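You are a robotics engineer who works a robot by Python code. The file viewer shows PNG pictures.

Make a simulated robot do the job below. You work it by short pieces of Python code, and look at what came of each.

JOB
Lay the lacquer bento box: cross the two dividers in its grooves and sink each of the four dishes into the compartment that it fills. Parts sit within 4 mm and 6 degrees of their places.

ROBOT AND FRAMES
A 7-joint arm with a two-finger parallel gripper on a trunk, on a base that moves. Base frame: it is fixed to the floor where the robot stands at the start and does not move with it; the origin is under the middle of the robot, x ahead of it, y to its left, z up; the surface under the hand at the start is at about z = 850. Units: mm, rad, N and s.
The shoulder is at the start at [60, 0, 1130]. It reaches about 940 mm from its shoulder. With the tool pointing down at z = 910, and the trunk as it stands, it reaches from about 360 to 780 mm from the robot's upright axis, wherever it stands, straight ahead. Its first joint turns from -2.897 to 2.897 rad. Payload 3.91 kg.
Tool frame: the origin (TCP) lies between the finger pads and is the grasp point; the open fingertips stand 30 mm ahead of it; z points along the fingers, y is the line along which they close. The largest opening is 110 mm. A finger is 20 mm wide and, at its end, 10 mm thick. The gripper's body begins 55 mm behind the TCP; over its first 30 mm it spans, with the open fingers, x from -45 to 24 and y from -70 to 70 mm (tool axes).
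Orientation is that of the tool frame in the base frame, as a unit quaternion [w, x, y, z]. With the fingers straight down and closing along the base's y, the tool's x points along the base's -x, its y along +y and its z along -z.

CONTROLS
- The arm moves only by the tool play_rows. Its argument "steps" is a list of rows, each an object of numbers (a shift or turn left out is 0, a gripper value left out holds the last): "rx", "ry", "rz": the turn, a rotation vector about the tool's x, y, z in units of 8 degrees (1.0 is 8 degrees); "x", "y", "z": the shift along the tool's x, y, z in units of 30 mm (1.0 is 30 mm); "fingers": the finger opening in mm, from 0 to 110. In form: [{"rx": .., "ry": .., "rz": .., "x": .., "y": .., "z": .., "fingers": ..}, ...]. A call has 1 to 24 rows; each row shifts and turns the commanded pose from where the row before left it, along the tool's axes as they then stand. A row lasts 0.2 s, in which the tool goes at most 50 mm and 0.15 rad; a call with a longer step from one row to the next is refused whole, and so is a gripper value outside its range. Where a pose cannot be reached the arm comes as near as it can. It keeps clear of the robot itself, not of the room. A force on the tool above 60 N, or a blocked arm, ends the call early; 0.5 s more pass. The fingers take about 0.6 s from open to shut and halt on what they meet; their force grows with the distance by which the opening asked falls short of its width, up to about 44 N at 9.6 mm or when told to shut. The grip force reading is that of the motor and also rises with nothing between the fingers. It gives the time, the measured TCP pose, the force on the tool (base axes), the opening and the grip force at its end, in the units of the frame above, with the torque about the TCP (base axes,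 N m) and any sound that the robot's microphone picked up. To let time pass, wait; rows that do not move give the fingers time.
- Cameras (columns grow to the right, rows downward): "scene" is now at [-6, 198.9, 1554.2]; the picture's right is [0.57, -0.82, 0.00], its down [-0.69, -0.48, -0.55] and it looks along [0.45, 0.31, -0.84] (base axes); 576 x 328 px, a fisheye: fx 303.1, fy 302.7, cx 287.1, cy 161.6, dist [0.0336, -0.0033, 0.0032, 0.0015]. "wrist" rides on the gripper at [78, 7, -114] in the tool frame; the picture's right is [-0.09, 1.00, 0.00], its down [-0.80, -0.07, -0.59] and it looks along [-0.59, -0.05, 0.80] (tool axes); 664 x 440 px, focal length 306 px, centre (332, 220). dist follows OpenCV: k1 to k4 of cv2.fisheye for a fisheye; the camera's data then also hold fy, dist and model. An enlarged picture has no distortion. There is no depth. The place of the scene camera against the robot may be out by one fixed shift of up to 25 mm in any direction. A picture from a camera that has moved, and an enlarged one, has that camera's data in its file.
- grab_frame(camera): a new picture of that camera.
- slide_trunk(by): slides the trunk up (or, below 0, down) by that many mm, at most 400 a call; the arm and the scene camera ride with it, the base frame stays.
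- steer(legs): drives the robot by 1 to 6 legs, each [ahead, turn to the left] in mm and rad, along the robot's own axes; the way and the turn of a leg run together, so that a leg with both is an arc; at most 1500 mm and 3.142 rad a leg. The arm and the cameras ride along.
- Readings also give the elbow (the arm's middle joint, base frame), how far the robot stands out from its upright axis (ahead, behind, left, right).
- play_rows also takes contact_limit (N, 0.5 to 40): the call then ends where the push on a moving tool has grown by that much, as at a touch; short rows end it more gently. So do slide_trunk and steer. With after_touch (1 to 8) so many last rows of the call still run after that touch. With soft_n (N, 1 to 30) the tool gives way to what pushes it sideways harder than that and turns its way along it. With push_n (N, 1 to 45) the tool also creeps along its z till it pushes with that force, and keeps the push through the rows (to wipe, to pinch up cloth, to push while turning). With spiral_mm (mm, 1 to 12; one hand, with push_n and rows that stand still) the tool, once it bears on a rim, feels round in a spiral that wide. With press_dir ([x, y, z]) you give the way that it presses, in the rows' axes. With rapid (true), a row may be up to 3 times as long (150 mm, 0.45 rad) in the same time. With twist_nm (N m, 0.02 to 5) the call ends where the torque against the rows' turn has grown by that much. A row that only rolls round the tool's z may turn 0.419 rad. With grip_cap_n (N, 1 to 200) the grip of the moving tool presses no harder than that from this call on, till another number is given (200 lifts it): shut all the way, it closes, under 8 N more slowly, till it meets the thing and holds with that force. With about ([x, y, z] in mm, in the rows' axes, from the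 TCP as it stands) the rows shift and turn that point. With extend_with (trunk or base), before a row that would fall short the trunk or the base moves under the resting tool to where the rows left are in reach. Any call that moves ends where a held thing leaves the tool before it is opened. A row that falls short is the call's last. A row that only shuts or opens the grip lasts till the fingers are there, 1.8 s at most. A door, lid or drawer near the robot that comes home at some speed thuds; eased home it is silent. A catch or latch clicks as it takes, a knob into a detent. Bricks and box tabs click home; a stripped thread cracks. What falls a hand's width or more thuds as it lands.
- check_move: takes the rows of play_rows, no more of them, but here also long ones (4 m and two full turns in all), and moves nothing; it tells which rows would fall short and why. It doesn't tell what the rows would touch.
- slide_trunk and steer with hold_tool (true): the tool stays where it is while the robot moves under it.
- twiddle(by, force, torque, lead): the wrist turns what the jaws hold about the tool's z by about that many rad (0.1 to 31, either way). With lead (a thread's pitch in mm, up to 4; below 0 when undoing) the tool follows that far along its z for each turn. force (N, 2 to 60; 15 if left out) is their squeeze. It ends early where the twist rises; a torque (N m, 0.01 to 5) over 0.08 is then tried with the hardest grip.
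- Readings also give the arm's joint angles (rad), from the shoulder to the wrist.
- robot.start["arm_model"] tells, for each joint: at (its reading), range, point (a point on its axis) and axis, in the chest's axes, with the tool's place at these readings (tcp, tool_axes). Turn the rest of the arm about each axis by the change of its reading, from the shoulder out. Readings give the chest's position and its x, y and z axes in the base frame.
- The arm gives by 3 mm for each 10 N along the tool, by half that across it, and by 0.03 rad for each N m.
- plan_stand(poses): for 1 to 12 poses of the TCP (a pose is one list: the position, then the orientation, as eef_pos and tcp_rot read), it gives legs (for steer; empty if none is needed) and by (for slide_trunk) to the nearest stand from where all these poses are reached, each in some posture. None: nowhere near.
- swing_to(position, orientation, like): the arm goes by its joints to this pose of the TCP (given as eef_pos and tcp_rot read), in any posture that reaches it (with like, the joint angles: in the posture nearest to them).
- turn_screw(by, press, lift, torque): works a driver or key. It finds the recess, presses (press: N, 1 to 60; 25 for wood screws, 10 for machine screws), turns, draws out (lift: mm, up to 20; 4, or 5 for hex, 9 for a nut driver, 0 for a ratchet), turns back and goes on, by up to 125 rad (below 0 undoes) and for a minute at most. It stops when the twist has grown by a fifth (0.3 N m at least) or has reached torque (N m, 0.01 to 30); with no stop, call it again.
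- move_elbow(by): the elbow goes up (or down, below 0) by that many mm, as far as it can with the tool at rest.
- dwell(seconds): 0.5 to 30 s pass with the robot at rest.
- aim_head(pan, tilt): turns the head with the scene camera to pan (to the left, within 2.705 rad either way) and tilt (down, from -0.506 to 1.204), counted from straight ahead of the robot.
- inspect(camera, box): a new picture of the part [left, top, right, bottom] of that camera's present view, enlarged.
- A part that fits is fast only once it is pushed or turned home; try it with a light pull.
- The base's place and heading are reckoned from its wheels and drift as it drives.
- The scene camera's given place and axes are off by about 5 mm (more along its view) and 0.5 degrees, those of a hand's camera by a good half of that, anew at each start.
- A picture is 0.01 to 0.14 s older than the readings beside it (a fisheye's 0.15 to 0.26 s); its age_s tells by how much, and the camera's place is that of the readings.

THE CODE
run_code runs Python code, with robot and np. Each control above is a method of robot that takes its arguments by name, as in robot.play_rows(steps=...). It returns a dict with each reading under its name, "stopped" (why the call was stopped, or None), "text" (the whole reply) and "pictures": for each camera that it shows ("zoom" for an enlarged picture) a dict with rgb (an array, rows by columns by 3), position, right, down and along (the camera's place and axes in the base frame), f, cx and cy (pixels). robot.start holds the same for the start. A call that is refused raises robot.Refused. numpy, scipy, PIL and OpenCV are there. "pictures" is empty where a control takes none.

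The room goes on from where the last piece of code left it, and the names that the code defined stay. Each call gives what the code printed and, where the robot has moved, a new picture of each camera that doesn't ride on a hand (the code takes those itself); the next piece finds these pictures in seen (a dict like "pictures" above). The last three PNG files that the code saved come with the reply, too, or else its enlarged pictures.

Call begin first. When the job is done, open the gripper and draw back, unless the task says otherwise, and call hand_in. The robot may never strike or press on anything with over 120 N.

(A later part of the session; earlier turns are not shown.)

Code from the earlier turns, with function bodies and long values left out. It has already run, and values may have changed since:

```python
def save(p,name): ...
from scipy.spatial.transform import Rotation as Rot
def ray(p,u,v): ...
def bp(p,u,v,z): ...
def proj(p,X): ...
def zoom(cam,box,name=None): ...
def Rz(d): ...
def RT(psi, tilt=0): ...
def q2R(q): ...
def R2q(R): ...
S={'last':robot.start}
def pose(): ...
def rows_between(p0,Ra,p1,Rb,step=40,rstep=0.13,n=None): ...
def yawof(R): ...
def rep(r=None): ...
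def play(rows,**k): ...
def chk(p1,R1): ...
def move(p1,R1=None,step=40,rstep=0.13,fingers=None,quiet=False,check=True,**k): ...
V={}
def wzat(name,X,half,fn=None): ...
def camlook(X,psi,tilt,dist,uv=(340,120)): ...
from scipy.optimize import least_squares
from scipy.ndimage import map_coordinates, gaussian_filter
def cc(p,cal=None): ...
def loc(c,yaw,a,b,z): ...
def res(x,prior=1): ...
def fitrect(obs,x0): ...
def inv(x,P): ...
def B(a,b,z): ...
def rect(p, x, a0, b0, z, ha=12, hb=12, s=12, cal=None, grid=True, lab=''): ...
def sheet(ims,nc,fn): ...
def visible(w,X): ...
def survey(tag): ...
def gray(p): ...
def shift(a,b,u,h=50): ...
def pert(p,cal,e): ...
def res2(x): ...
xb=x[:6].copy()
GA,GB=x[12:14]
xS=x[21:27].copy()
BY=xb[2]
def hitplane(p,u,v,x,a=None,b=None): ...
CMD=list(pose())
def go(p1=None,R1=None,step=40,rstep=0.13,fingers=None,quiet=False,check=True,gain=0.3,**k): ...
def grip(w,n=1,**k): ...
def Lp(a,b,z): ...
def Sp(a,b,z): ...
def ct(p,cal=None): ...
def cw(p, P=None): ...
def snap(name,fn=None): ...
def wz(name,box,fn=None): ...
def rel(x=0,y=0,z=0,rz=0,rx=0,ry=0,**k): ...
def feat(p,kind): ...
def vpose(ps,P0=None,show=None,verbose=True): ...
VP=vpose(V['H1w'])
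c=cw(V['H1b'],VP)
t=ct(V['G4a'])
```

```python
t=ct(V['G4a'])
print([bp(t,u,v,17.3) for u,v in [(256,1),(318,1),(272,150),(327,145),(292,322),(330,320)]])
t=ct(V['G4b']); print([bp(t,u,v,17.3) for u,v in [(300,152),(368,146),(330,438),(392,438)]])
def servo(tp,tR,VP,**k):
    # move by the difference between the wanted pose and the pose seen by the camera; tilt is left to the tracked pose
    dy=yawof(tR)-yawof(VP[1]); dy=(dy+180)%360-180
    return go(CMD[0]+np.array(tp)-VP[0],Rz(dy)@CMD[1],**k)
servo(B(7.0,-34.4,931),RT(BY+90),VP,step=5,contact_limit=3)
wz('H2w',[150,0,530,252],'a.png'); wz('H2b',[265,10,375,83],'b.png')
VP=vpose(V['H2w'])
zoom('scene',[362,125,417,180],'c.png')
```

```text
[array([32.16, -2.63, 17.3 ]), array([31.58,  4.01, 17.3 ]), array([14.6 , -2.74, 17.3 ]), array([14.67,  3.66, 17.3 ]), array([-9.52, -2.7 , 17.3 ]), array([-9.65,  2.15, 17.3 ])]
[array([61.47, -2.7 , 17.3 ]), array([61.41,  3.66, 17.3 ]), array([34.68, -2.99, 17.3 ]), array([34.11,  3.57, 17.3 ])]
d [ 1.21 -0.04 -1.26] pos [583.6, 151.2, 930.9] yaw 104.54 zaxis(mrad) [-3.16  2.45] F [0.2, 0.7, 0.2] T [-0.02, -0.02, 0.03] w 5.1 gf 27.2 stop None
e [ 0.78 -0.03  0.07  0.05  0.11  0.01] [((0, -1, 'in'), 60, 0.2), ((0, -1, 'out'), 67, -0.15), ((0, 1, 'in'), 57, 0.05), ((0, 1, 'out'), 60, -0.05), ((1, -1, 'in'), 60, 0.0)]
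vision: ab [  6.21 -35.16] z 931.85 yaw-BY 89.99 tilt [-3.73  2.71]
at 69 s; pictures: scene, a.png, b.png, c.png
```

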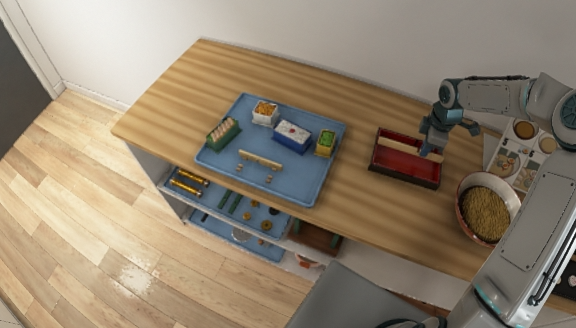

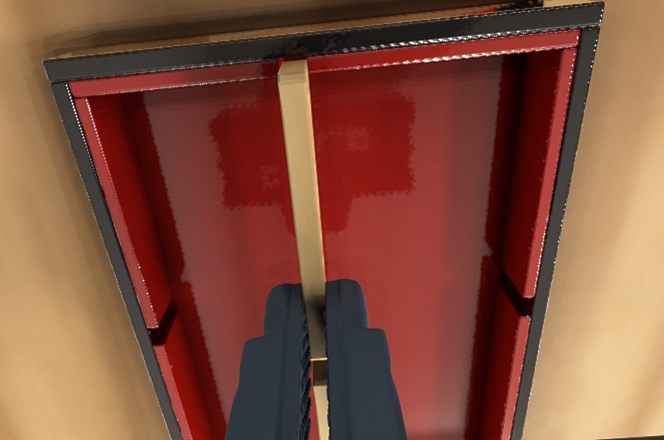

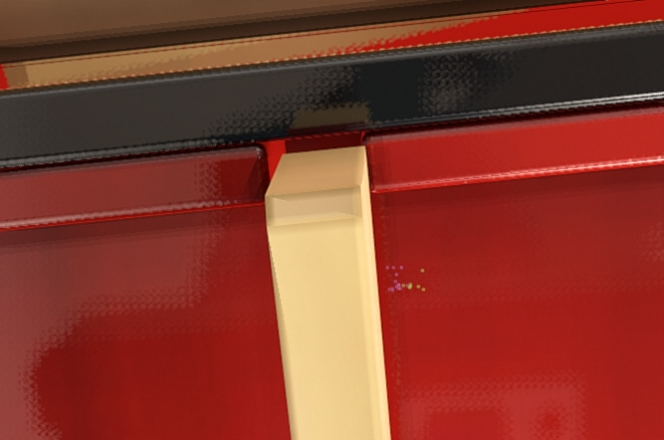

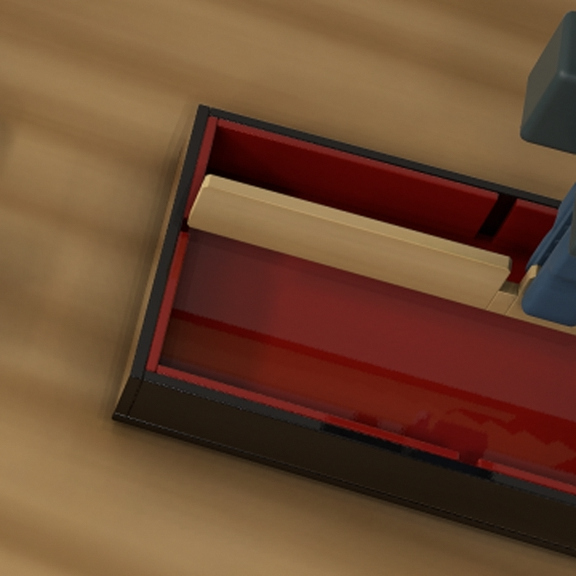

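```python
servo(B(6.85,-34.6,930.5),RT(BY+90),VP,step=5,contact_limit=3,gain=0)
wz('H3w',[150,0,530,252]); wz('H3b',[265,10,375,83],'a.png')
VP=vpose(V['H3w'])
```

```text
d [-0.73 -1.53  0.37] pos [582.5, 150.4, 930.8] yaw 104.54 zaxis(mrad) [-3.16  2.45] F [0.7, -0.3, -0.2] T [-0.01, -0.02, -0.02] w 5.1 gf 27.3 stop None
e [-0.43 -0.49 -0.1   0.03  0.14  0.03] [((0, -1, 'in'), 63, 0.2), ((0, -1, 'out'), 66, -0.15), ((0, 1, 'in'), 57, 0.1), ((0, 1, 'out'), 59, -0.05), ((1, -1, 'in'), 60, -0.0)]
vision: ab [  5.56 -34.73] z 930.33 yaw-BY 90.03 tilt [-4.3  2.3]
at 70 s; pictures: scene, a.png
```

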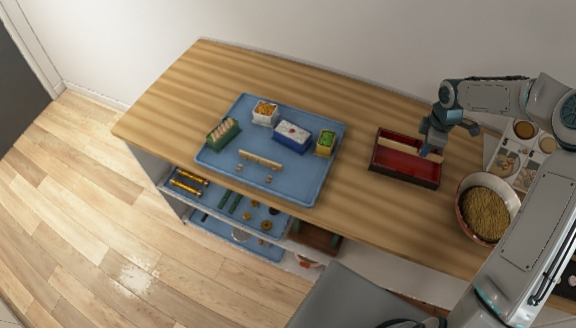

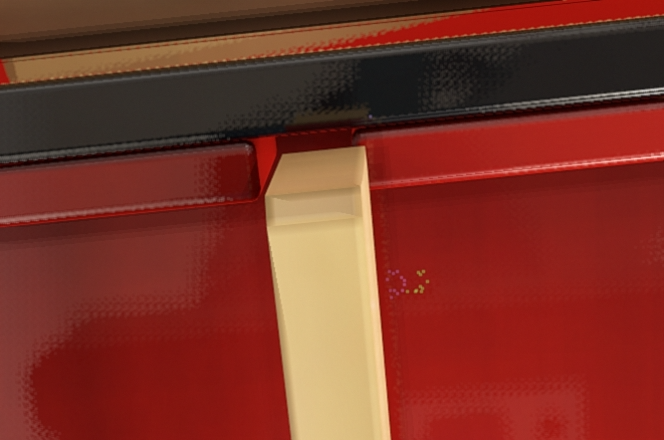

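```python
def look(box=[150,0,530,252],fn=None,verbose=False):
    p=wz('_v',box,fn); q=vpose(p,verbose=verbose)
    print('  seen ab',inv(xb,q[0]),'z %.2f'%q[0][2],'yaw-BY %.2f'%(yawof(q[1])-BY)); return q
S['last']=robot.dwell(seconds=0.5); VP=look()
for i in range(4):
    T=B(6.85,-34.6,930.5)
    if np.abs(inv(xb,VP[0])-inv(xb,T)).max()<0.3: break
    T=VP[0]+0.8*(T-VP[0])
    servo(T,RT(BY+90),VP,step=5,gain=0); S['last']=robot.dwell(seconds=0.5); VP=look()
wz('H3b',[265,10,375,83],'a.png')
```

```text
seen ab [  5.5 -34.7] z 930.01 yaw-BY 90.02
d [-1.65 -1.68 -0.22] pos [582.6, 150.6, 930.6] yaw 104.54 zaxis(mrad) [-3.16  2.45] F [0.0, -0.6, -0.2] T [-0.03, -0.01, -0.03] w 5.1 gf 26.4 stop None
  seen ab [  5.61 -34.65] z 929.91 yaw-BY 90.03
d [-1.11 -0.47 -0.59] pos [584.1, 152.1, 930.7] yaw 104.54 zaxis(mrad) [-4.39  0.87] F [-0.2, -0.1, -0.6] T [0.01, 0.02, 0.0] w 5.1 gf 27.0 stop None
  seen ab [  6.62 -34.18] z 930.73 yaw-BY 90.03
d [-1.47 -0.09 -0.51] pos [584.0, 152.2, 930.6] yaw 104.54 zaxis(mrad) [-3.16  2.45] F [-0.3, -0.6, -0.4] T [0.03, -0.01, 0.01] w 5.1 gf 27.2 stop None
  seen ab [  6.61 -34.21] z 930.75 yaw-BY 90.03
d [-1.94 -0.74 -0.41] pos [583.8, 151.3, 930.5] yaw 104.54 zaxis(mrad) [-3.16  2.45] F [-0.3, -1.0, -1.0] T [-0.01, 0.01, -0.04] w 5.1 gf 27.3 stop None
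  seen ab [  7.05 -35.11] z 930.56 yaw-BY 90.02
at 74 s; pictures: scene, a.png
```

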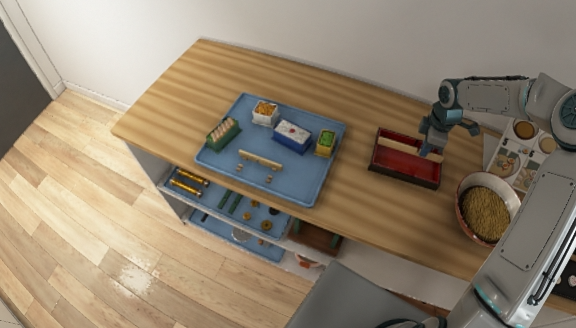

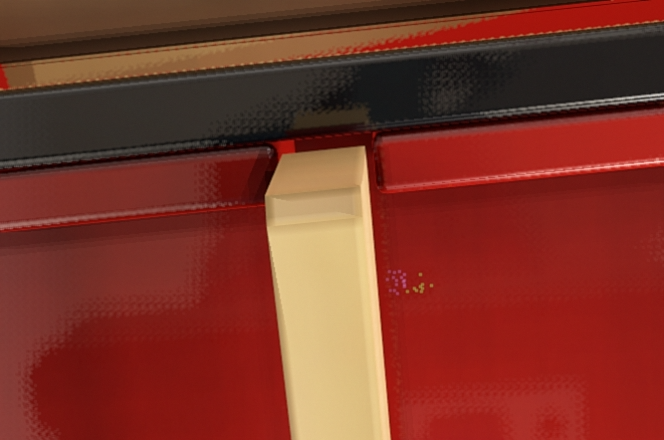

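```python
go(CMD[0]+[0,0,-7]+Rz(BY)@[0,0.2,0],step=2,contact_limit=3,gain=0)
VP=look(fn='b.png'); wz('H4b',[265,10,375,83],'a.png'); zoom('scene',[360,115,460,200],'c.png')
```

```text
d [-1.69 -0.63 -0.31] pos [584.0, 151.6, 923.6] yaw 104.54 zaxis(mrad) [-4.39  0.87] F [-0.2, 0.1, -0.2] T [-0.03, 0.01, -0.05] w 5.1 gf 26.6 stop None
  seen ab [  6.99 -34.11] z 923.79 yaw-BY 90.01
at 75 s; pictures: scene, b.png, a.png, c.png
```

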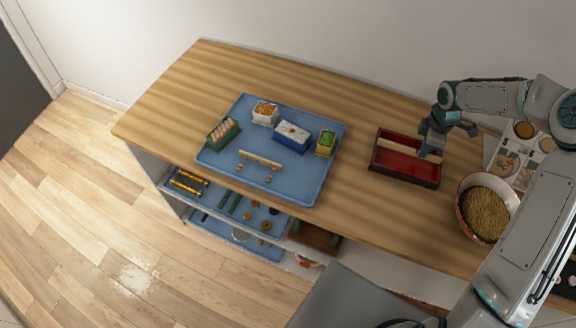

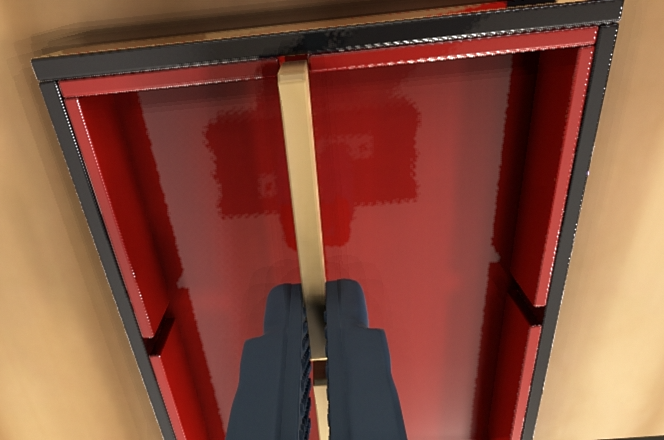

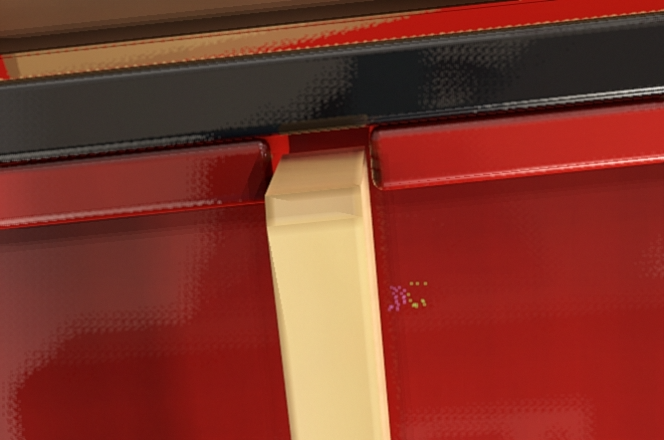

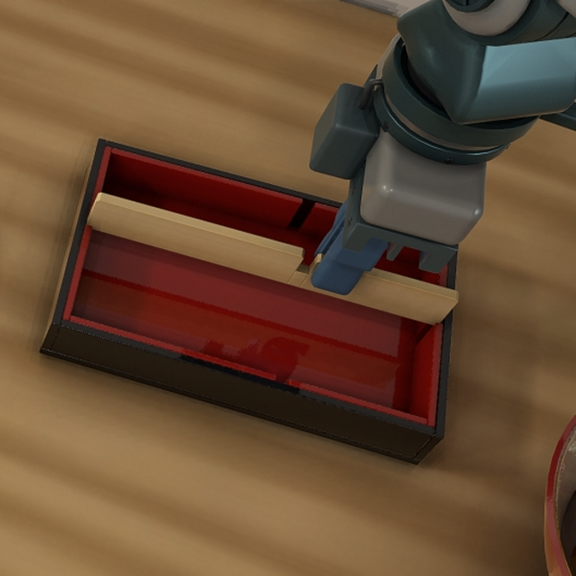

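```python
go(CMD[0]+[0,0,-15],step=3,contact_limit=3,gain=0)
VP=look()
if not S['last']['stopped']:
    go(CMD[0]+[0,0,-12],step=1,contact_limit=3,gain=0)
    print(S['last']['text'])
VP=look(fn='b.png'); wz('H4b',[265,10,375,83],'a.png'); zoom('scene',[360,115,460,200],'c.png')
```

```text
d [-0.59  0.37  0.59] pos [585.1, 152.6, 909.5] yaw 104.54 zaxis(mrad) [-3.16  2.45] F [0.3, 0.6, -0.5] T [0.01, 0.02, 0.03] w 5.1 gf 27.3 stop None
  seen ab [  7.36 -33.99] z 908.73 yaw-BY 90.07
d [-1.89  0.27  6.69] pos [583.8, 152.5, 903.6] yaw 104.54 zaxis(mrad) [-0.36  2.81] F [0.4, 0.1, 1.1] T [-0.08, 0.02, -0.02] w 5.1 gf 27.2 stop stopped in row 9: the force on the tool changed by as much as was asked; the commanded pose now lies on the row's line, as far along as the tool got
clock: 78.3
eef_pos: [583.8, 152.5, 903.6]
tcp_rot: [-0.001, 0.791, -0.612, -0.001]
force: [0.4, 0.1, 1.1]
torque: [-0.08, 0.02, -0.02]
grip_width: 5.1
finger_force: 27.2
joint angles: [0.122, 0.909, 0.583, 1.669, -0.667, 0.773, -1.047]
elbow: [377.7, -17.5, 1338.6]
joints allow a turn about the tool's z of: [5.236, -2.269]
trunk travel left (down, up): [-575.0, 35.0]
robot x, y, heading: [2.2, 0.9, 0.003]
stands out: [645.0, 250.0, 277.0, 258.0]
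chest position: [1.1, -1.2, 1129.7]
chest axes: [[1.0, 0.0, 0.0], [0.0, 1.0, -0.0001], [0.0, 0.0001, 1.0]]
head pan, tilt: [0.606, 0.993]
stopped in row 9: the force on the tool changed by as much as was asked; the commanded pose now lies on the row's line, as far along as the tool got
  seen ab [  6.99 -34.62] z 902.95 yaw-BY 90.05
at 78 s; pictures: scene, b.png, a.png, c.png
```

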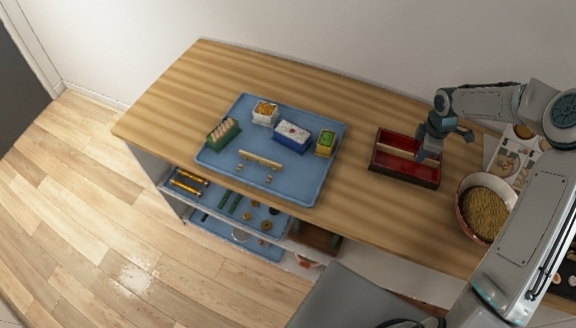

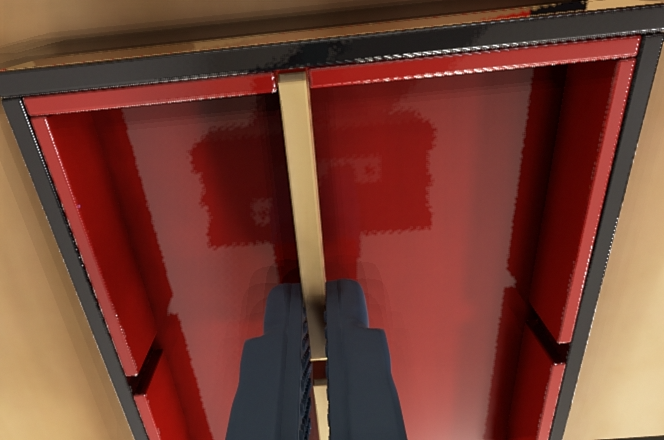

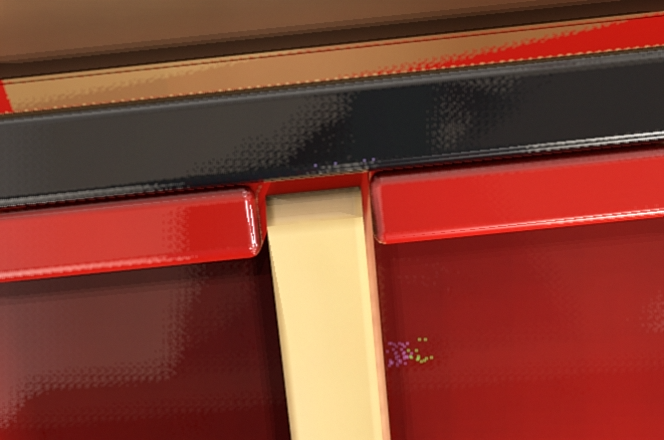

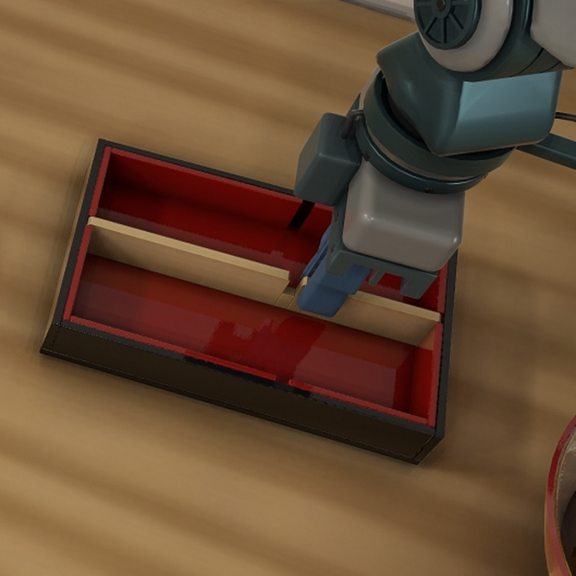

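```python
grip(22)
go(CMD[0]+[0,0,40],step=15)
go(B(20,-20,985),RT(BY),fingers=70)
p=wz('I1',[140,0,540,265],'a.png'); VP=vpose(p)
wzat('I1n',B(GA,GB,885),40,'b.png')
c=cw(V['I1n'],VP)
def rectc(p,c,x,a0,b0,z,ha=12,hb=12,s=12,lab='',grid=True):
    q=dict(c); q['rgb']=p['rgb']; return rect(q,x,a0,b0,z,ha,hb,s,cal=np.zeros(6),lab=lab,grid=grid)
sheet([rectc(V['I1n'],c,xb,GA,GB,885.5,lab='notch'),rectc(p,cw(p,VP),xb,64,GB,885),rectc(p,cw(p,VP),xb,GA,-97,885),rectc(p,cw(p,VP),xb,GA,97,885)],4,'c.png')
```

```text
pos [583.8, 152.6, 903.4] yaw 104.54 zaxis(mrad) [-0.36  2.81] F [0.1, -0.8, 0.0] T [-0.01, 0.05, 0.03] w 21.6 gf 0.1 stop None
d [ 1.2 -0.7 -2.9] pos [585.0, 151.8, 940.7] yaw 104.54 zaxis(mrad) [-0.36  2.81] F [-0.6, -0.7, -0.4] T [-0.01, -0.02, -0.01] w 21.6 gf 0.0 stop None
d [ 0.41 -1.12 -0.4 ] pos [593.5, 168.2, 984.6] yaw 14.01 zaxis(mrad) [3.72 2.47] F [-0.4, -0.6, 0.6] T [0.0, 0.0, -0.02] w 69.5 gf 0.2 stop None
e [-0.1  -1.04 -0.99  0.31 -0.1  -0.34] [((0, 1, 'in'), 69, 0.1), ((0, 1, 'out'), 66, -0.1), ((1, -1, 'in'), 53, 0.05), ((1, -1, 'out'), 16, -0.2), ((1, 1, 'in'), 48, 0.16), ((1, 1, 'out'), 47, -0.15)]
vision: ab [ 19.68 -21.34] z 983.89 yaw-BY -0.48 tilt [2.88 6.22]
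at 83 s; pictures: scene, a.png, b.png, c.png
```

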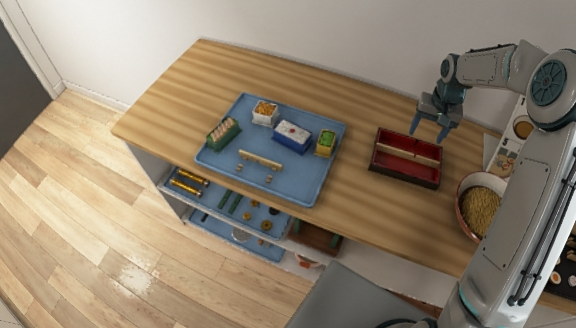

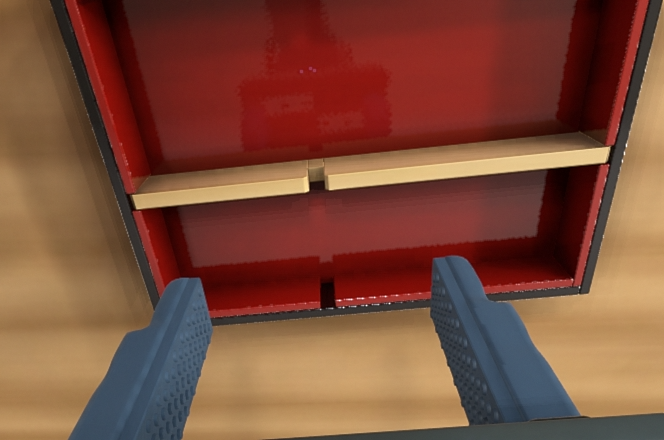

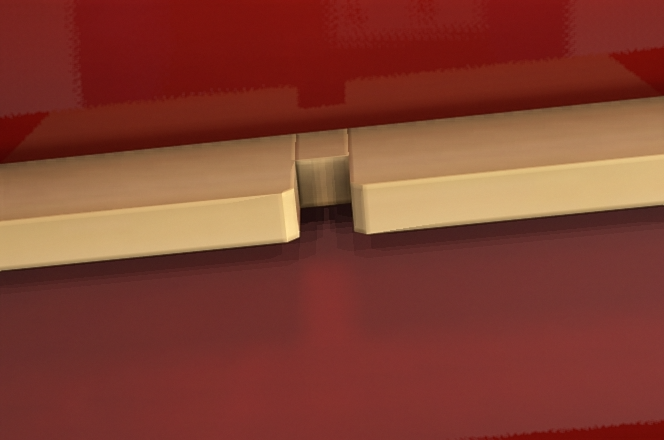

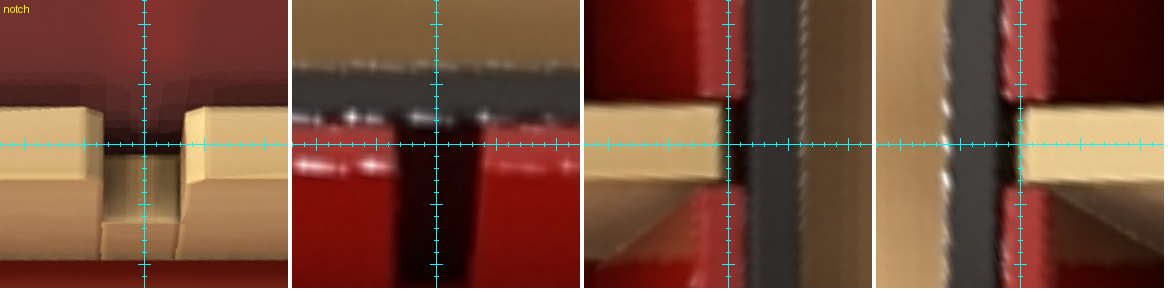

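```python
go(Sp(0,-14,1000),RT(xS[2]+90),fingers=26)
go(Sp(0,-14,930))
S['last']=robot.dwell(seconds=0.5)
wz('J1a',[255,125,420,235],'a.png'); wz('J1b',[235,25,400,135],'b.png'); snap('J1','c.png')
```

```text
d [1.81 0.57 1.1 ] pos [325.6, 509.9, 1001.1] yaw 101.20 zaxis(mrad) [-5.35 -3.37] F [0.4, -0.2, -0.3] T [0.01, -0.02, -0.02] w 25.3 gf 0.0 stop None
d [2.81 0.97 1.6 ] pos [326.6, 510.3, 931.6] yaw 101.03 zaxis(mrad) [-6.9  -2.09] F [-0.3, -0.1, 0.4] T [0.01, -0.01, 0.0] w 25.3 gf 0.1 stop None
at 87 s; pictures: scene, a.png, b.png, c.png
```

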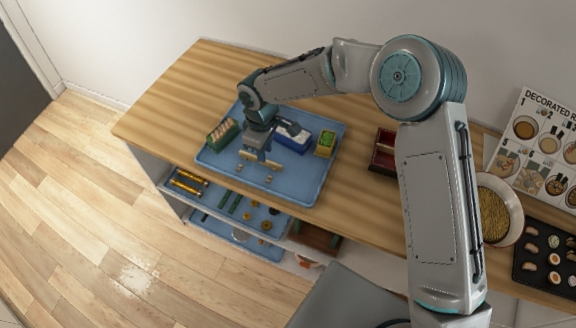

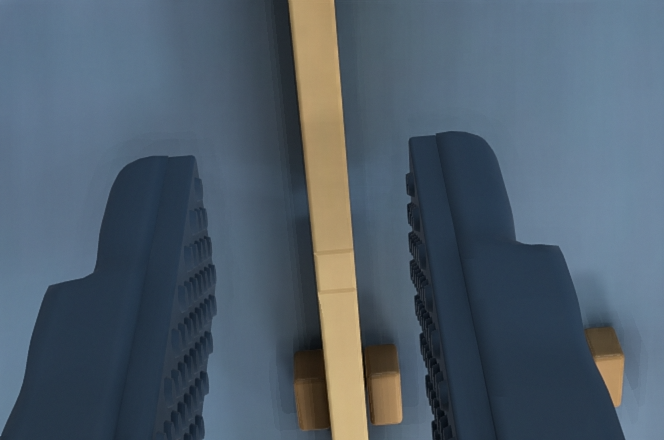

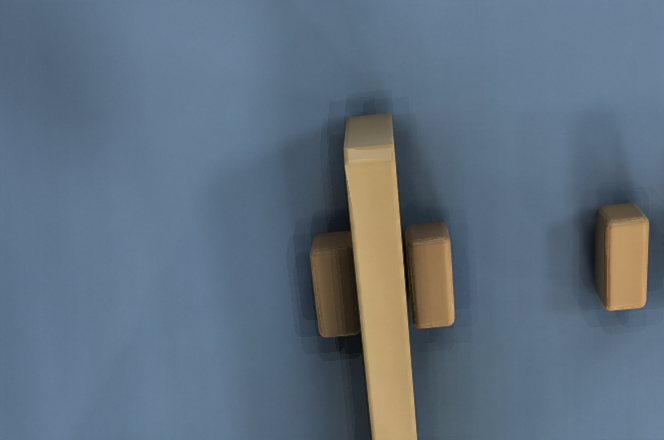

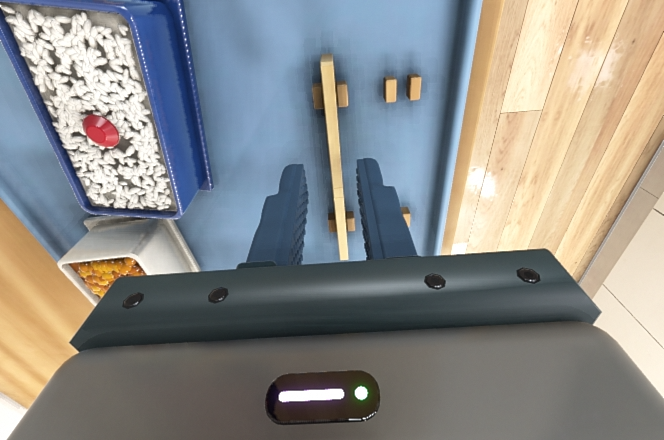

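```python
def go(p1=None,R1=None,step=40,rstep=0.13,fingers=None,quiet=False,check=True,gain=0.3,**k):
    p0,Ra=CMD; p1=p0.copy() if p1 is None else np.array(p1,float)
    if R1 is None: R1=Ra
    rows=rows_between(p0,Ra,p1,R1,step,rstep)
    if fingers is not None:
        for q in rows: q['fingers']=fingers
    for i in range(0,len(rows),24):
        if check:
            t=robot.check_move(steps=rows[i:i+24])['text']
            if 'every row is in reach' not in t: print('CHECK',t); raise RuntimeError('reach')
        r=play(rows[i:i+24],**k)
        if r['stopped']: break
    pm_,Rm=pose()
    if r['stopped']:
        d=p1-p0; f=float(np.clip((pm_-p0)@d/max(d@d,1e-9),0,1))
        CMD[:]=[p0+f*d,Ra@Rot.from_rotvec(f*Rot.from_matrix(Ra.T@R1).as_rotvec()).as_matrix()]
    else:
        CMD[:]=[p1+gain*(pm_-p1),R1@Rot.from_rotvec(gain*Rot.from_matrix(R1.T@Rm).as_rotvec()).as_matrix()]
    if not quiet: print('d',pm_-p1,end=' '); rep()
    return r
a=ct(V['J1a']); b=ct(V['J1b']); zt=931-885.7
pts=[bp(p,u,v,zt)[:2] for p,u,v in [(b,345,164),(b,396,160),(b,371,438),(b,417,438),(a,314,253),(a,353,250),(a,318,293),(a,357,291),(a,332,438),(a,368,438)]]
mid=np.array(pts).reshape(-1,2,2).mean(1); print(mid); k=np.polyfit(mid[:,0],mid[:,1],1); print(np.degrees(k[0]),k[1])
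p=CMD[0]+CMD[1]@[0,k[1]-0.2,0]; p[2]=920
go(p,RT(yawof(CMD[1])-np.degrees(k[0])))
p=CMD[0].copy(); p[2]=902.5
go(p,RT(yawof(CMD[1])),contact_limit=4,step=10)
wz('J2a',[255,125,420,235],'a.png'); wz('J2b',[235,25,400,135],'b.png')
```

```text
[[ 50.18   2.58]
 [ 16.78   2.52]
 [-16.21   2.66]
 [-23.39   2.74]
 [-52.28   2.73]]
-0.11294337309702582 2.634620809232967
d [0.85 1.05 1.9 ] pos [323.1, 510.2, 921.9] yaw 101.12 zaxis(mrad) [5.63 0.55] F [-0.4, -0.1, 0.4] T [-0.01, 0.03, -0.03] w 25.3 gf 0.2 stop None
d [-1.1  -0.16  0.6 ] pos [321.4, 509.3, 903.1] yaw 101.03 zaxis(mrad) [2.54 3.09] F [-0.8, -0.6, -0.1] T [0.02, -0.03, -0.04] w 25.3 gf 0.1 stop None
at 89 s; pictures: scene, a.png, b.png
```

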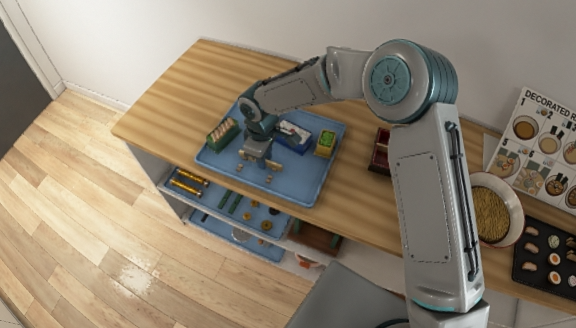

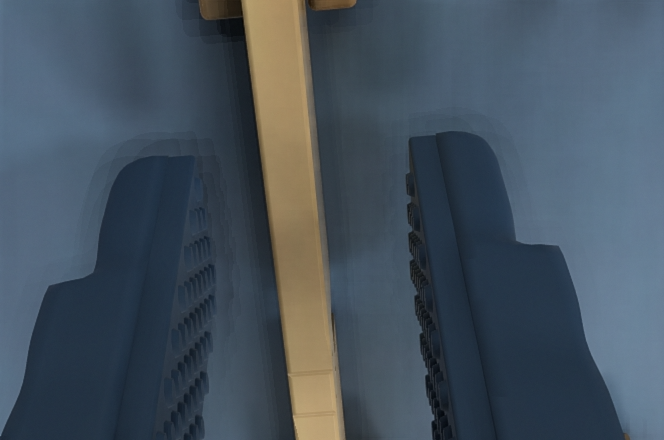

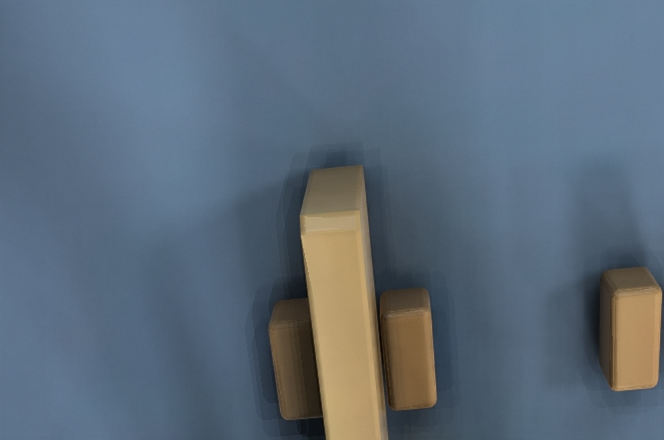

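```python
a=ct(V['J2a']); b=ct(V['J2b']); zt=17.3
pts=[bp(p,u,v,zt)[:2] for p,u,v in [(b,302,236),(b,362,232),(a,242,1),(a,305,1),(a,288,374),(a,334,371),(a,293,416),(a,337,412)]]
mid=np.array(pts).reshape(-1,2,2).mean(1); print(mid); k=np.polyfit(mid[:,0],mid[:,1],1); print(np.degrees(k[0]),k[1])
rel(y=k[1]-0.1,gain=0)
grip(0,grip_cap_n=30); S['last']=robot.dwell(seconds=0.5); rep()
go(CMD[0]+[0,0,25],contact_limit=6,step=10)
go(CMD[0]+[0,0,75])
wz('J3a',[255,125,420,235],'a.png'); wz('J3b',[235,25,400,135],'b.png')
```

```text
[[ 48.89  -1.15]
 [ 32.    -0.76]
 [-17.71  -0.97]
 [-24.68  -1.03]]
-0.00046259674323380026 -0.9757355892413958
d [-0.43 -0.22 -0.78] pos [322.8, 509.4, 901.9] yaw 101.03 zaxis(mrad) [5.36 3.36] F [1.2, 0.9, -0.4] T [0.01, 0.01, -0.02] w 25.3 gf 0.1 stop None
pos [323.6, 510.5, 902.2] yaw 101.03 zaxis(mrad) [2.81 0.27] F [-0.1, -0.9, -0.5] T [-0.01, 0.03, 0.01] w 5.0 gf 26.9 stop None
pos [323.6, 510.5, 902.2] yaw 101.12 zaxis(mrad) [2.82 0.27] F [0.7, 0.6, 0.5] T [0.0, 0.0, 0.0] w 5.0 gf 26.5 stop None
d [ 1.07 -1.32  0.22] pos [324.3, 508.3, 927.9] yaw 101.03 zaxis(mrad) [2.81 0.27] F [-0.5, -0.2, -1.0] T [-0.02, 0.01, -0.01] w 5.0 gf 26.2 stop None
d [-0.55  0.17 -1.25] pos [323.0, 509.4, 1001.5] yaw 101.03 zaxis(mrad) [2.81 0.27] F [0.0, 0.6, -0.3] T [0.0, -0.04, 0.03] w 5.0 gf 26.5 stop None
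at 94 s; pictures: scene, a.png, b.png
```

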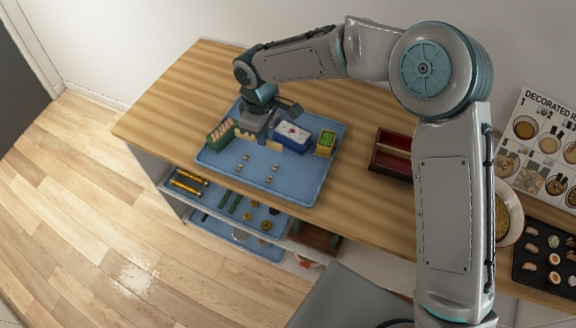

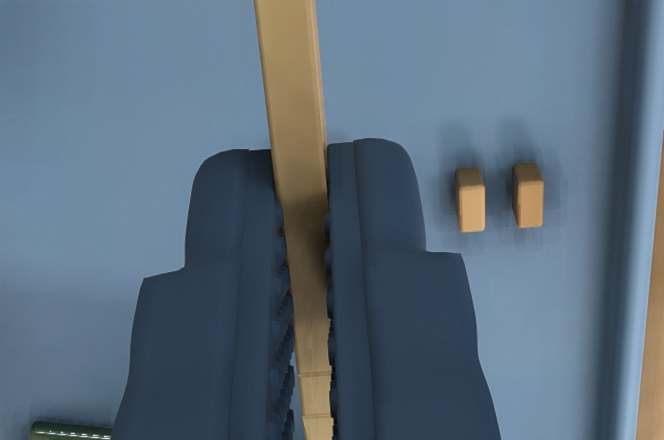

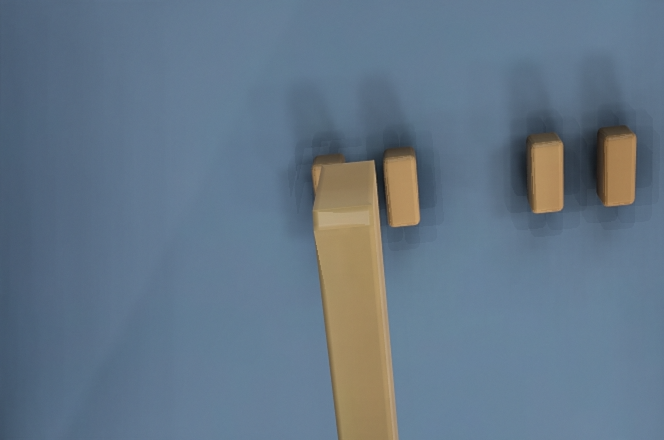

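```python
a=ct(V['J3a']); b=ct(V['J3b'])
print('bottom end',bp(b,322,165,43),bp(b,374,160,43),'top end',bp(b,314,209,18.8),bp(b,372,205,18.8),'top',bp(b,314,230,17.3),bp(b,373,226,17.3))
print('marks',bp(a,315,375,17.3),bp(a,318,416,17.3),'edges',bp(a,254,1,17.3),bp(a,313,1,17.3),bp(a,299,376,17.3))
go(B(-14,GB,1000),RT(BY))
go(B(-14,GB,938))
S['last']=robot.dwell(seconds=0.5)
VP=look([70,0,600,351],'a.png',True); wz('K1b',[265,35,375,108],'b.png'); zoom('scene',[360,115,460,200],'c.png')
```

```text
bottom end [50.75 -2.96 43.  ] [50.75  3.06 43.  ] top end [51.03 -2.75 18.8 ] [50.89  3.02 18.8 ] top [49.42 -2.88 17.3 ] [49.28  2.98 17.3 ]
marks [-18.16  -0.48  17.3 ] [-25.06  -0.65  17.3 ] edges [32.18 -2.84 17.3 ] [31.63  3.47 17.3 ] [-18.14  -2.6   17.3 ]
d [-2.1  0.1 -1.4] pos [558.0, 161.2, 998.6] yaw 14.48 zaxis(mrad) [-1.98 -0.25] F [-0.6, 0.1, -0.4] T [0.04, 0.0, 0.05] w 5.0 gf 26.5 stop None
d [-0.1 -1.4 -0.5] pos [560.0, 159.7, 937.5] yaw 14.59 zaxis(mrad) [ 0.25 -1.98] F [0.0, 0.3, 0.4] T [0.01, 0.01, -0.01] w 5.0 gf 26.5 stop None
e [ 0.31 -1.17  0.03  0.1   0.15  0.1 ] [((0, -1, 'in'), 86, 0.06), ((0, 1, 'in'), 22, 0.12), ((1, -1, 'in'), 56, 0.0), ((1, -1, 'out'), 14, -0.17), ((1, 1, 'in'), 57, 0.19), ((1, 1, 'out'), 60, -0.2)]
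vision: ab [-14.13 -21.33] z 937.88 yaw-BY 0.14 tilt [-2.94  1.11]
  seen ab [-14.13 -21.33] z 937.88 yaw-BY 0.14
at 98 s; pictures: scene, a.png, b.png, c.png
```

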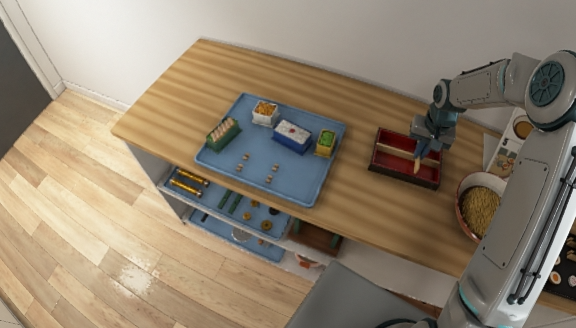

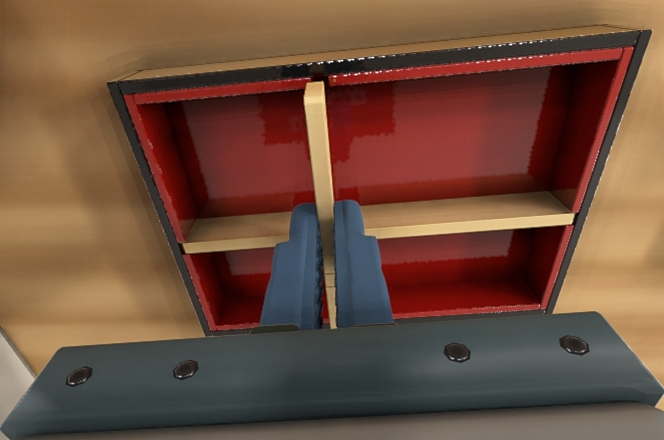

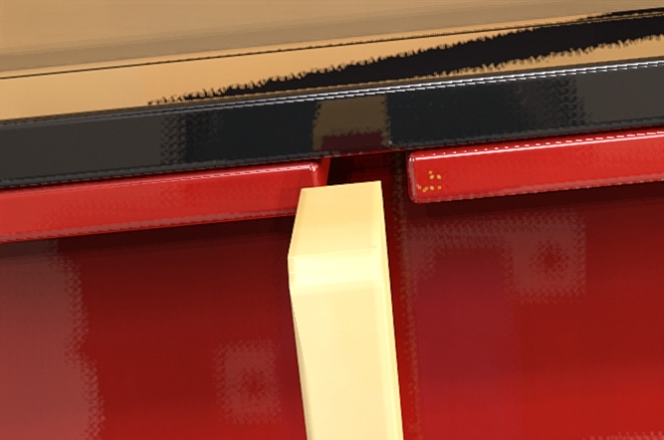

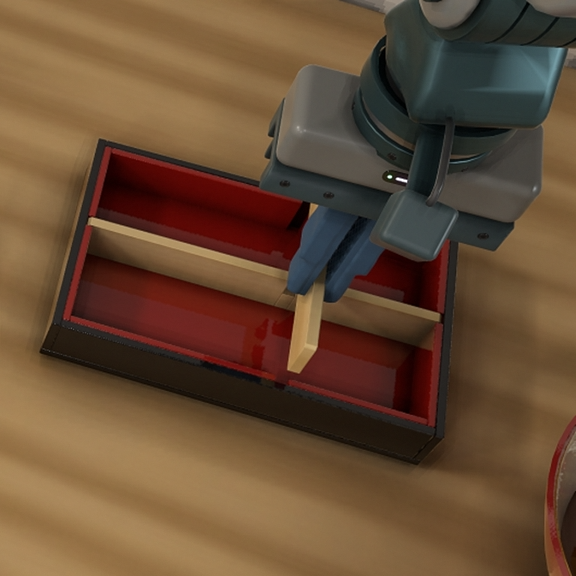

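```python
def trim(a,b,z,psi,box,tol=0.35,n=5,tyaw=0.2):
    global VP
    for i in range(n):
        T=B(a,b,z); dy=(BY+psi-yawof(VP[1])+180)%360-180
        if np.abs(inv(xb,VP[0])-inv(xb,T)).max()<tol and abs(VP[0][2]-z)<1 and abs(dy)<tyaw: break
        if np.linalg.norm(T-VP[0])<2: T=VP[0]+0.8*(T-VP[0])
        r=servo(T,RT(BY+psi),VP,step=5,gain=0,contact_limit=3,quiet=True)
        if r['stopped']: rep(); VP=look(box); break
        S['last']=robot.dwell(seconds=0.5); VP=look(box)
bx=[70,0,600,351]
trim(-14.1,-19.85,930.5,0,bx)
wz('K2b',[265,35,375,108],'b.png')
```

```text
seen ab [-13.45 -19.13] z 930.06 yaw-BY 0.08
  seen ab [-13.76 -18.91] z 930.13 yaw-BY -0.50
  seen ab [-14.27 -20.98] z 930.80 yaw-BY 0.03
  seen ab [-14.61 -19.87] z 930.63 yaw-BY 0.02
  seen ab [-14.58 -19.9 ] z 930.58 yaw-BY 0.04
at 104 s; pictures: scene, b.png
```

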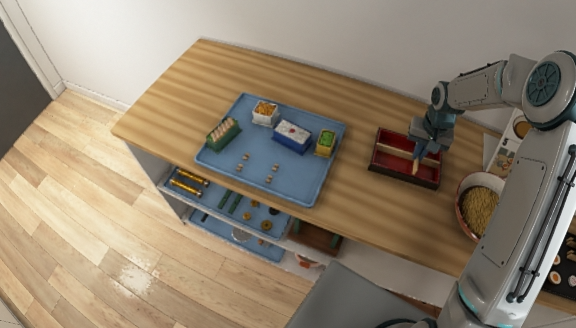

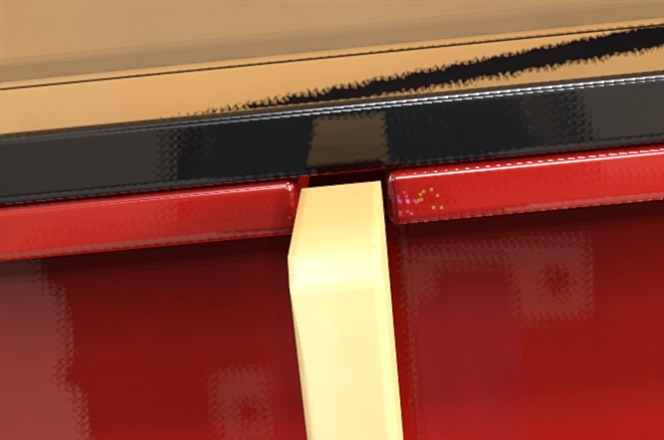

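```python
go(CMD[0]+[0,0,-7],step=2,contact_limit=3,gain=0)
VP=look(bx,'a.png'); wz('K2b',[265,35,375,108],'b.png'); zoom('scene',[360,115,460,200],'c.png')
```

```text
d [1.21 0.14 4.32] pos [560.8, 161.8, 928.1] yaw 14.70 zaxis(mrad) [ 0.26 -1.98] F [-0.8, -0.5, 1.5] T [0.04, -0.05, -0.01] w 5.0 gf 26.6 stop stopped in row 4: the force on the tool changed by as much as was asked; the commanded pose now lies on the row's line, as far along as the tool got
  seen ab [-13.56 -14.98] z 928.53 yaw-BY -0.05
at 105 s; pictures: scene, a.png, b.png, c.png
```

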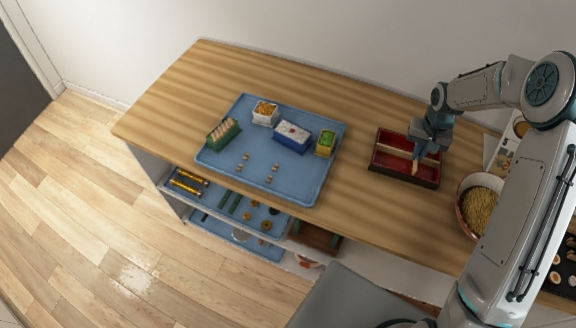

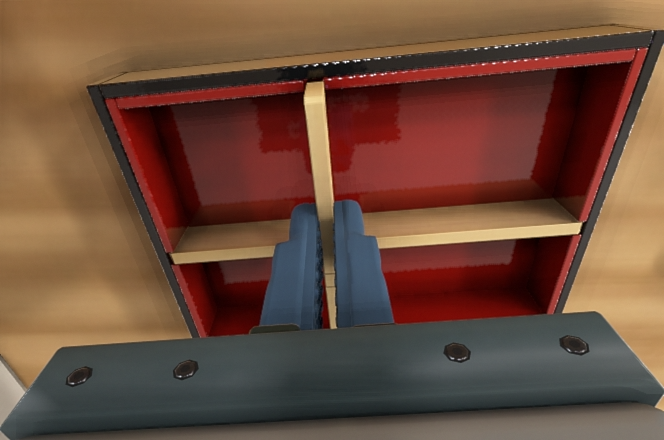

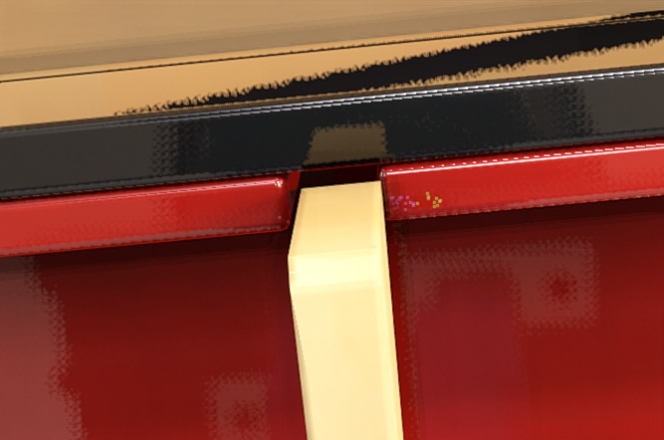

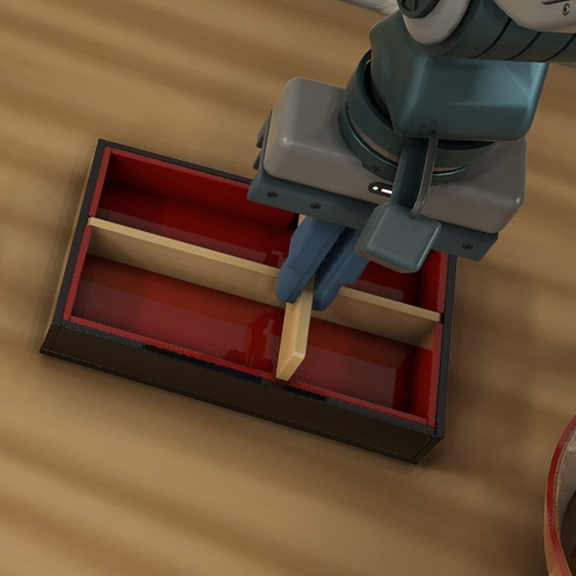

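```python
import io, contextlib
def vpose(p,P0=None,verbose=False,rngs=(5,2.5,1.2)):
    tp,tR=P0 if P0 is not None else p['cmd']
    HA,HB,Z=xb[3]/2,xb[4]/2,xb[5]
    def P(e): return tp+e[:3],Rot.from_rotvec(np.radians(e[3:])).as_matrix()@tR
    e=np.zeros(6); F={k:feat(p,k) for k in('out','in')}; H,W=p['rgb'].shape[:2]
    for rng in rngs:
        M=[]; c=cw(p,P(e)); cl=inv(xb,c['position']); ds=np.arange(-rng,rng+.01,0.05)
        for ax,sgn in ((0,1),(0,-1),(1,1),(1,-1)):
            h=(HA,HB)[ax]; L=(HB,HA)[ax]-11
            for kind,off in (('out',h-0.17),('in',h-4.97)):
                if kind=='out' and cl[ax]*sgn>h-2: continue
                for t in np.arange(-L,L,2.0):
                    o=sgn*(off+ds); X=B(o,t,Z) if ax==0 else B(t,o,Z); uv=proj(c,X)
                    if uv.min()<2 or uv[:,0].max()>W-3 or uv[:,1].max()>H-3: continue
                    f=map_coordinates(F[kind],[uv[:,1],uv[:,0]],order=1)
                    g=np.gradient(gaussian_filter(f,3))*(1 if kind=='out' else -1); k=g.argmax()
                    if k<8 or k>len(ds)-9: continue
                    lo=f[max(0,k-20):k-7].mean(); hi=f[k+8:k+21].mean()
                    dark,br=(lo,hi) if kind=='out' else (hi,lo)
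                    if br-dark<30 or abs(dark)>30: continue
                    # the bright side must be wood (out) or red (in)
                    j=min(len(ds)-1,k+20) if kind=='out' else max(0,k-20); col=np.asarray(p['rgb'][int(round(uv[j,1])),int(round(uv[j,0]))],float)
                    red=col[1]<0.55*col[0]
                    if red!=(kind=='in'): continue
                    M.append((ax,sgn,off,uv[k,0],uv[k,1],kind=='in'))
        M=np.array(M,float); ax=M[:,0].astype(int)
        def res(e):
            c=cw(p,P(e)); d=c['along']+np.outer((M[:,3]-c['cx'])/c['f'],c['right'])+np.outer((M[:,4]-c['cy'])/c['f'],c['down'])
            X=c['position']+d*((Z-c['position'][2])/d[:,2:3]); l=inv(xb,X)
            return np.r_[(l[np.arange(len(M)),ax]*M[:,1]-M[:,2])/0.5,e[:3]/5,e[3:5]/0.3,e[5]/1]
        s=least_squares(res,e,loss='soft_l1',f_scale=1.0); e=s.x
    r=s.fun[:len(M)]*0.5; S['fit']=(len(M),float(np.sqrt(np.mean(r**2))))
    if verbose:
        print([(k,int(m.sum()),round(float(np.median(r[m])),2)) for k in sorted(set(map(tuple,M[:,[0,1,5]].astype(int).tolist()))) for m in [(M[:,[0,1,5]]==k).all(1)]])
    return P(e)
def look(box=[70,0,600,351],fn=None,verbose=False):
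    p=wz('_v',box,fn); q=vpose(p,(p['tp'],CMD[1]),verbose=verbose)
    print('  seen ab',inv(xb,q[0]),'z %.2f'%q[0][2],'yaw-BY %.2f'%(yawof(q[1])-BY),'fit %d %.2f'%S['fit'],'cmd',inv(xb,CMD[0])); return q
VP=look(verbose=True)
go(CMD[0]+[0,0,1.5],gain=0); S['last']=robot.dwell(seconds=0.5); VP=look()
trim(-14.1,-20.0,929.3,0,bx,tol=0.4)
wz('K2b',[265,35,375,108],'b.png')
```

```text
[((0, -1, 1), 82, -0.05), ((0, 1, 1), 8, -0.39), ((1, -1, 0), 15, 0.08), ((1, -1, 1), 33, 0.03), ((1, 1, 0), 54, -0.04), ((1, 1, 1), 37, 0.08)]
  seen ab [-14.16 -15.73] z 928.64 yaw-BY -0.22 fit 229 0.33 cmd [-14.36 -19.04]
d [ 0.71  0.74 -1.6 ] pos [560.3, 162.4, 928.0] yaw 14.70 zaxis(mrad) [-1.73 -2.24] F [0.9, -0.6, -0.9] T [-0.02, 0.01, -0.01] w 5.0 gf 27.1 stop None
  seen ab [-13.41 -18.62] z 928.43 yaw-BY 0.10 fit 253 0.19 cmd [-14.36 -19.04]
  seen ab [-13.84 -20.18] z 929.13 yaw-BY 0.11 fit 248 0.10 cmd [-14.91 -20.15]
at 107 s; pictures: scene, b.png
```

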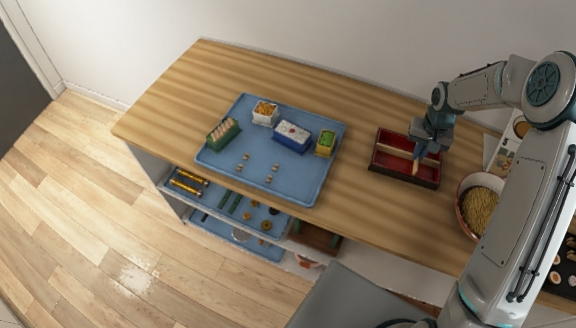

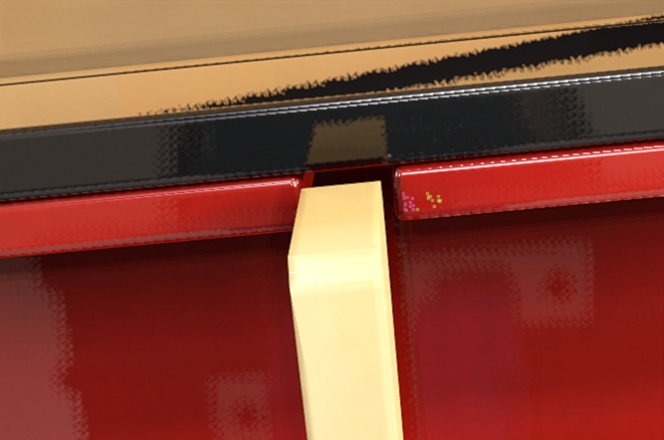

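```python
go(CMD[0]+[0,0,-3.5]+Rz(BY)@[0,0.25,0],step=1,contact_limit=3,gain=0)
VP=look(verbose=True); wz('K2b',[265,35,375,108],'b.png')
```

```text
d [ 0.83 -0.7  -0.9 ] pos [560.1, 160.0, 925.9] yaw 14.70 zaxis(mrad) [-1.73 -2.24] F [0.6, 1.4, -0.1] T [0.0, 0.01, -0.01] w 5.0 gf 26.8 stop None
[((0, -1, 1), 81, 0.0), ((1, -1, 0), 31, 0.01), ((1, -1, 1), 57, -0.01), ((1, 1, 0), 59, 0.0), ((1, 1, 1), 56, 0.0)]
  seen ab [-14.6  -20.43] z 926.95 yaw-BY 0.13 fit 284 0.09 cmd [-14.91 -19.9 ]
at 108 s; pictures: scene, b.png
```

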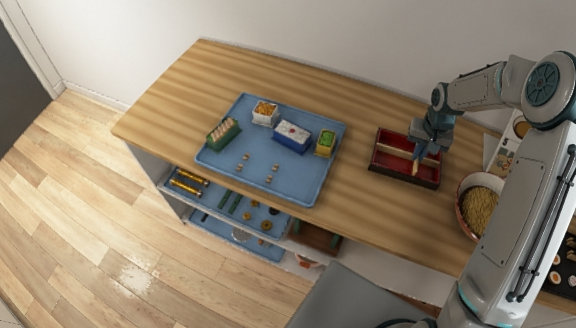

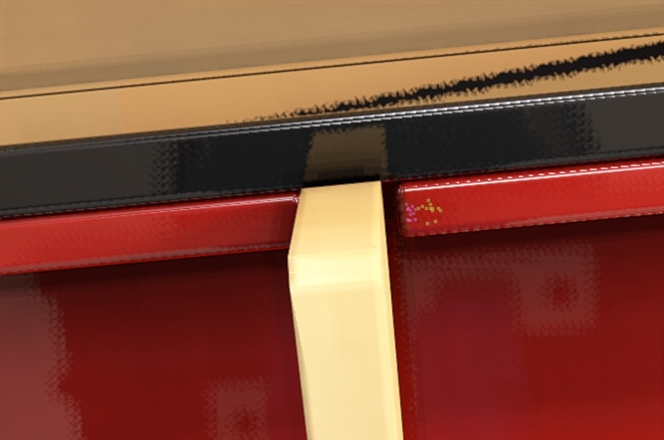

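```python
go(CMD[0]+[0,0,-6]+Rz(BY)@[0.3,0.3,0],step=1.5,contact_limit=3,gain=0)
VP=look(); wz('K2b',[265,35,375,108],'b.png')
if not S['last']['stopped']:
    go(CMD[0]+[0,0,-12],step=2,contact_limit=4,gain=0); VP=look()
if not S['last']['stopped']:
    go(CMD[0]+[0,0,-11],step=1,contact_limit=4,gain=0); VP=look(fn='a.png')
wz('K2b',[265,35,375,108],'b.png'); zoom('scene',[360,115,460,200],'c.png')
```

```text
d [-0.38 -0.36  4.1 ] pos [559.1, 160.7, 924.9] yaw 14.70 zaxis(mrad) [-1.73 -2.24] F [-0.3, 0.2, 0.0] T [0.02, -0.02, 0.02] w 5.0 gf 27.1 stop stopped in row 4: the force on the tool changed by as much as was asked; the commanded pose now lies on the row's line, as far along as the tool got
  seen ab [-14.16 -20.04] z 925.04 yaw-BY 0.12 fit 286 0.10 cmd [-14.81 -19.8 ]
at 110 s; pictures: scene, b.png, c.png
```

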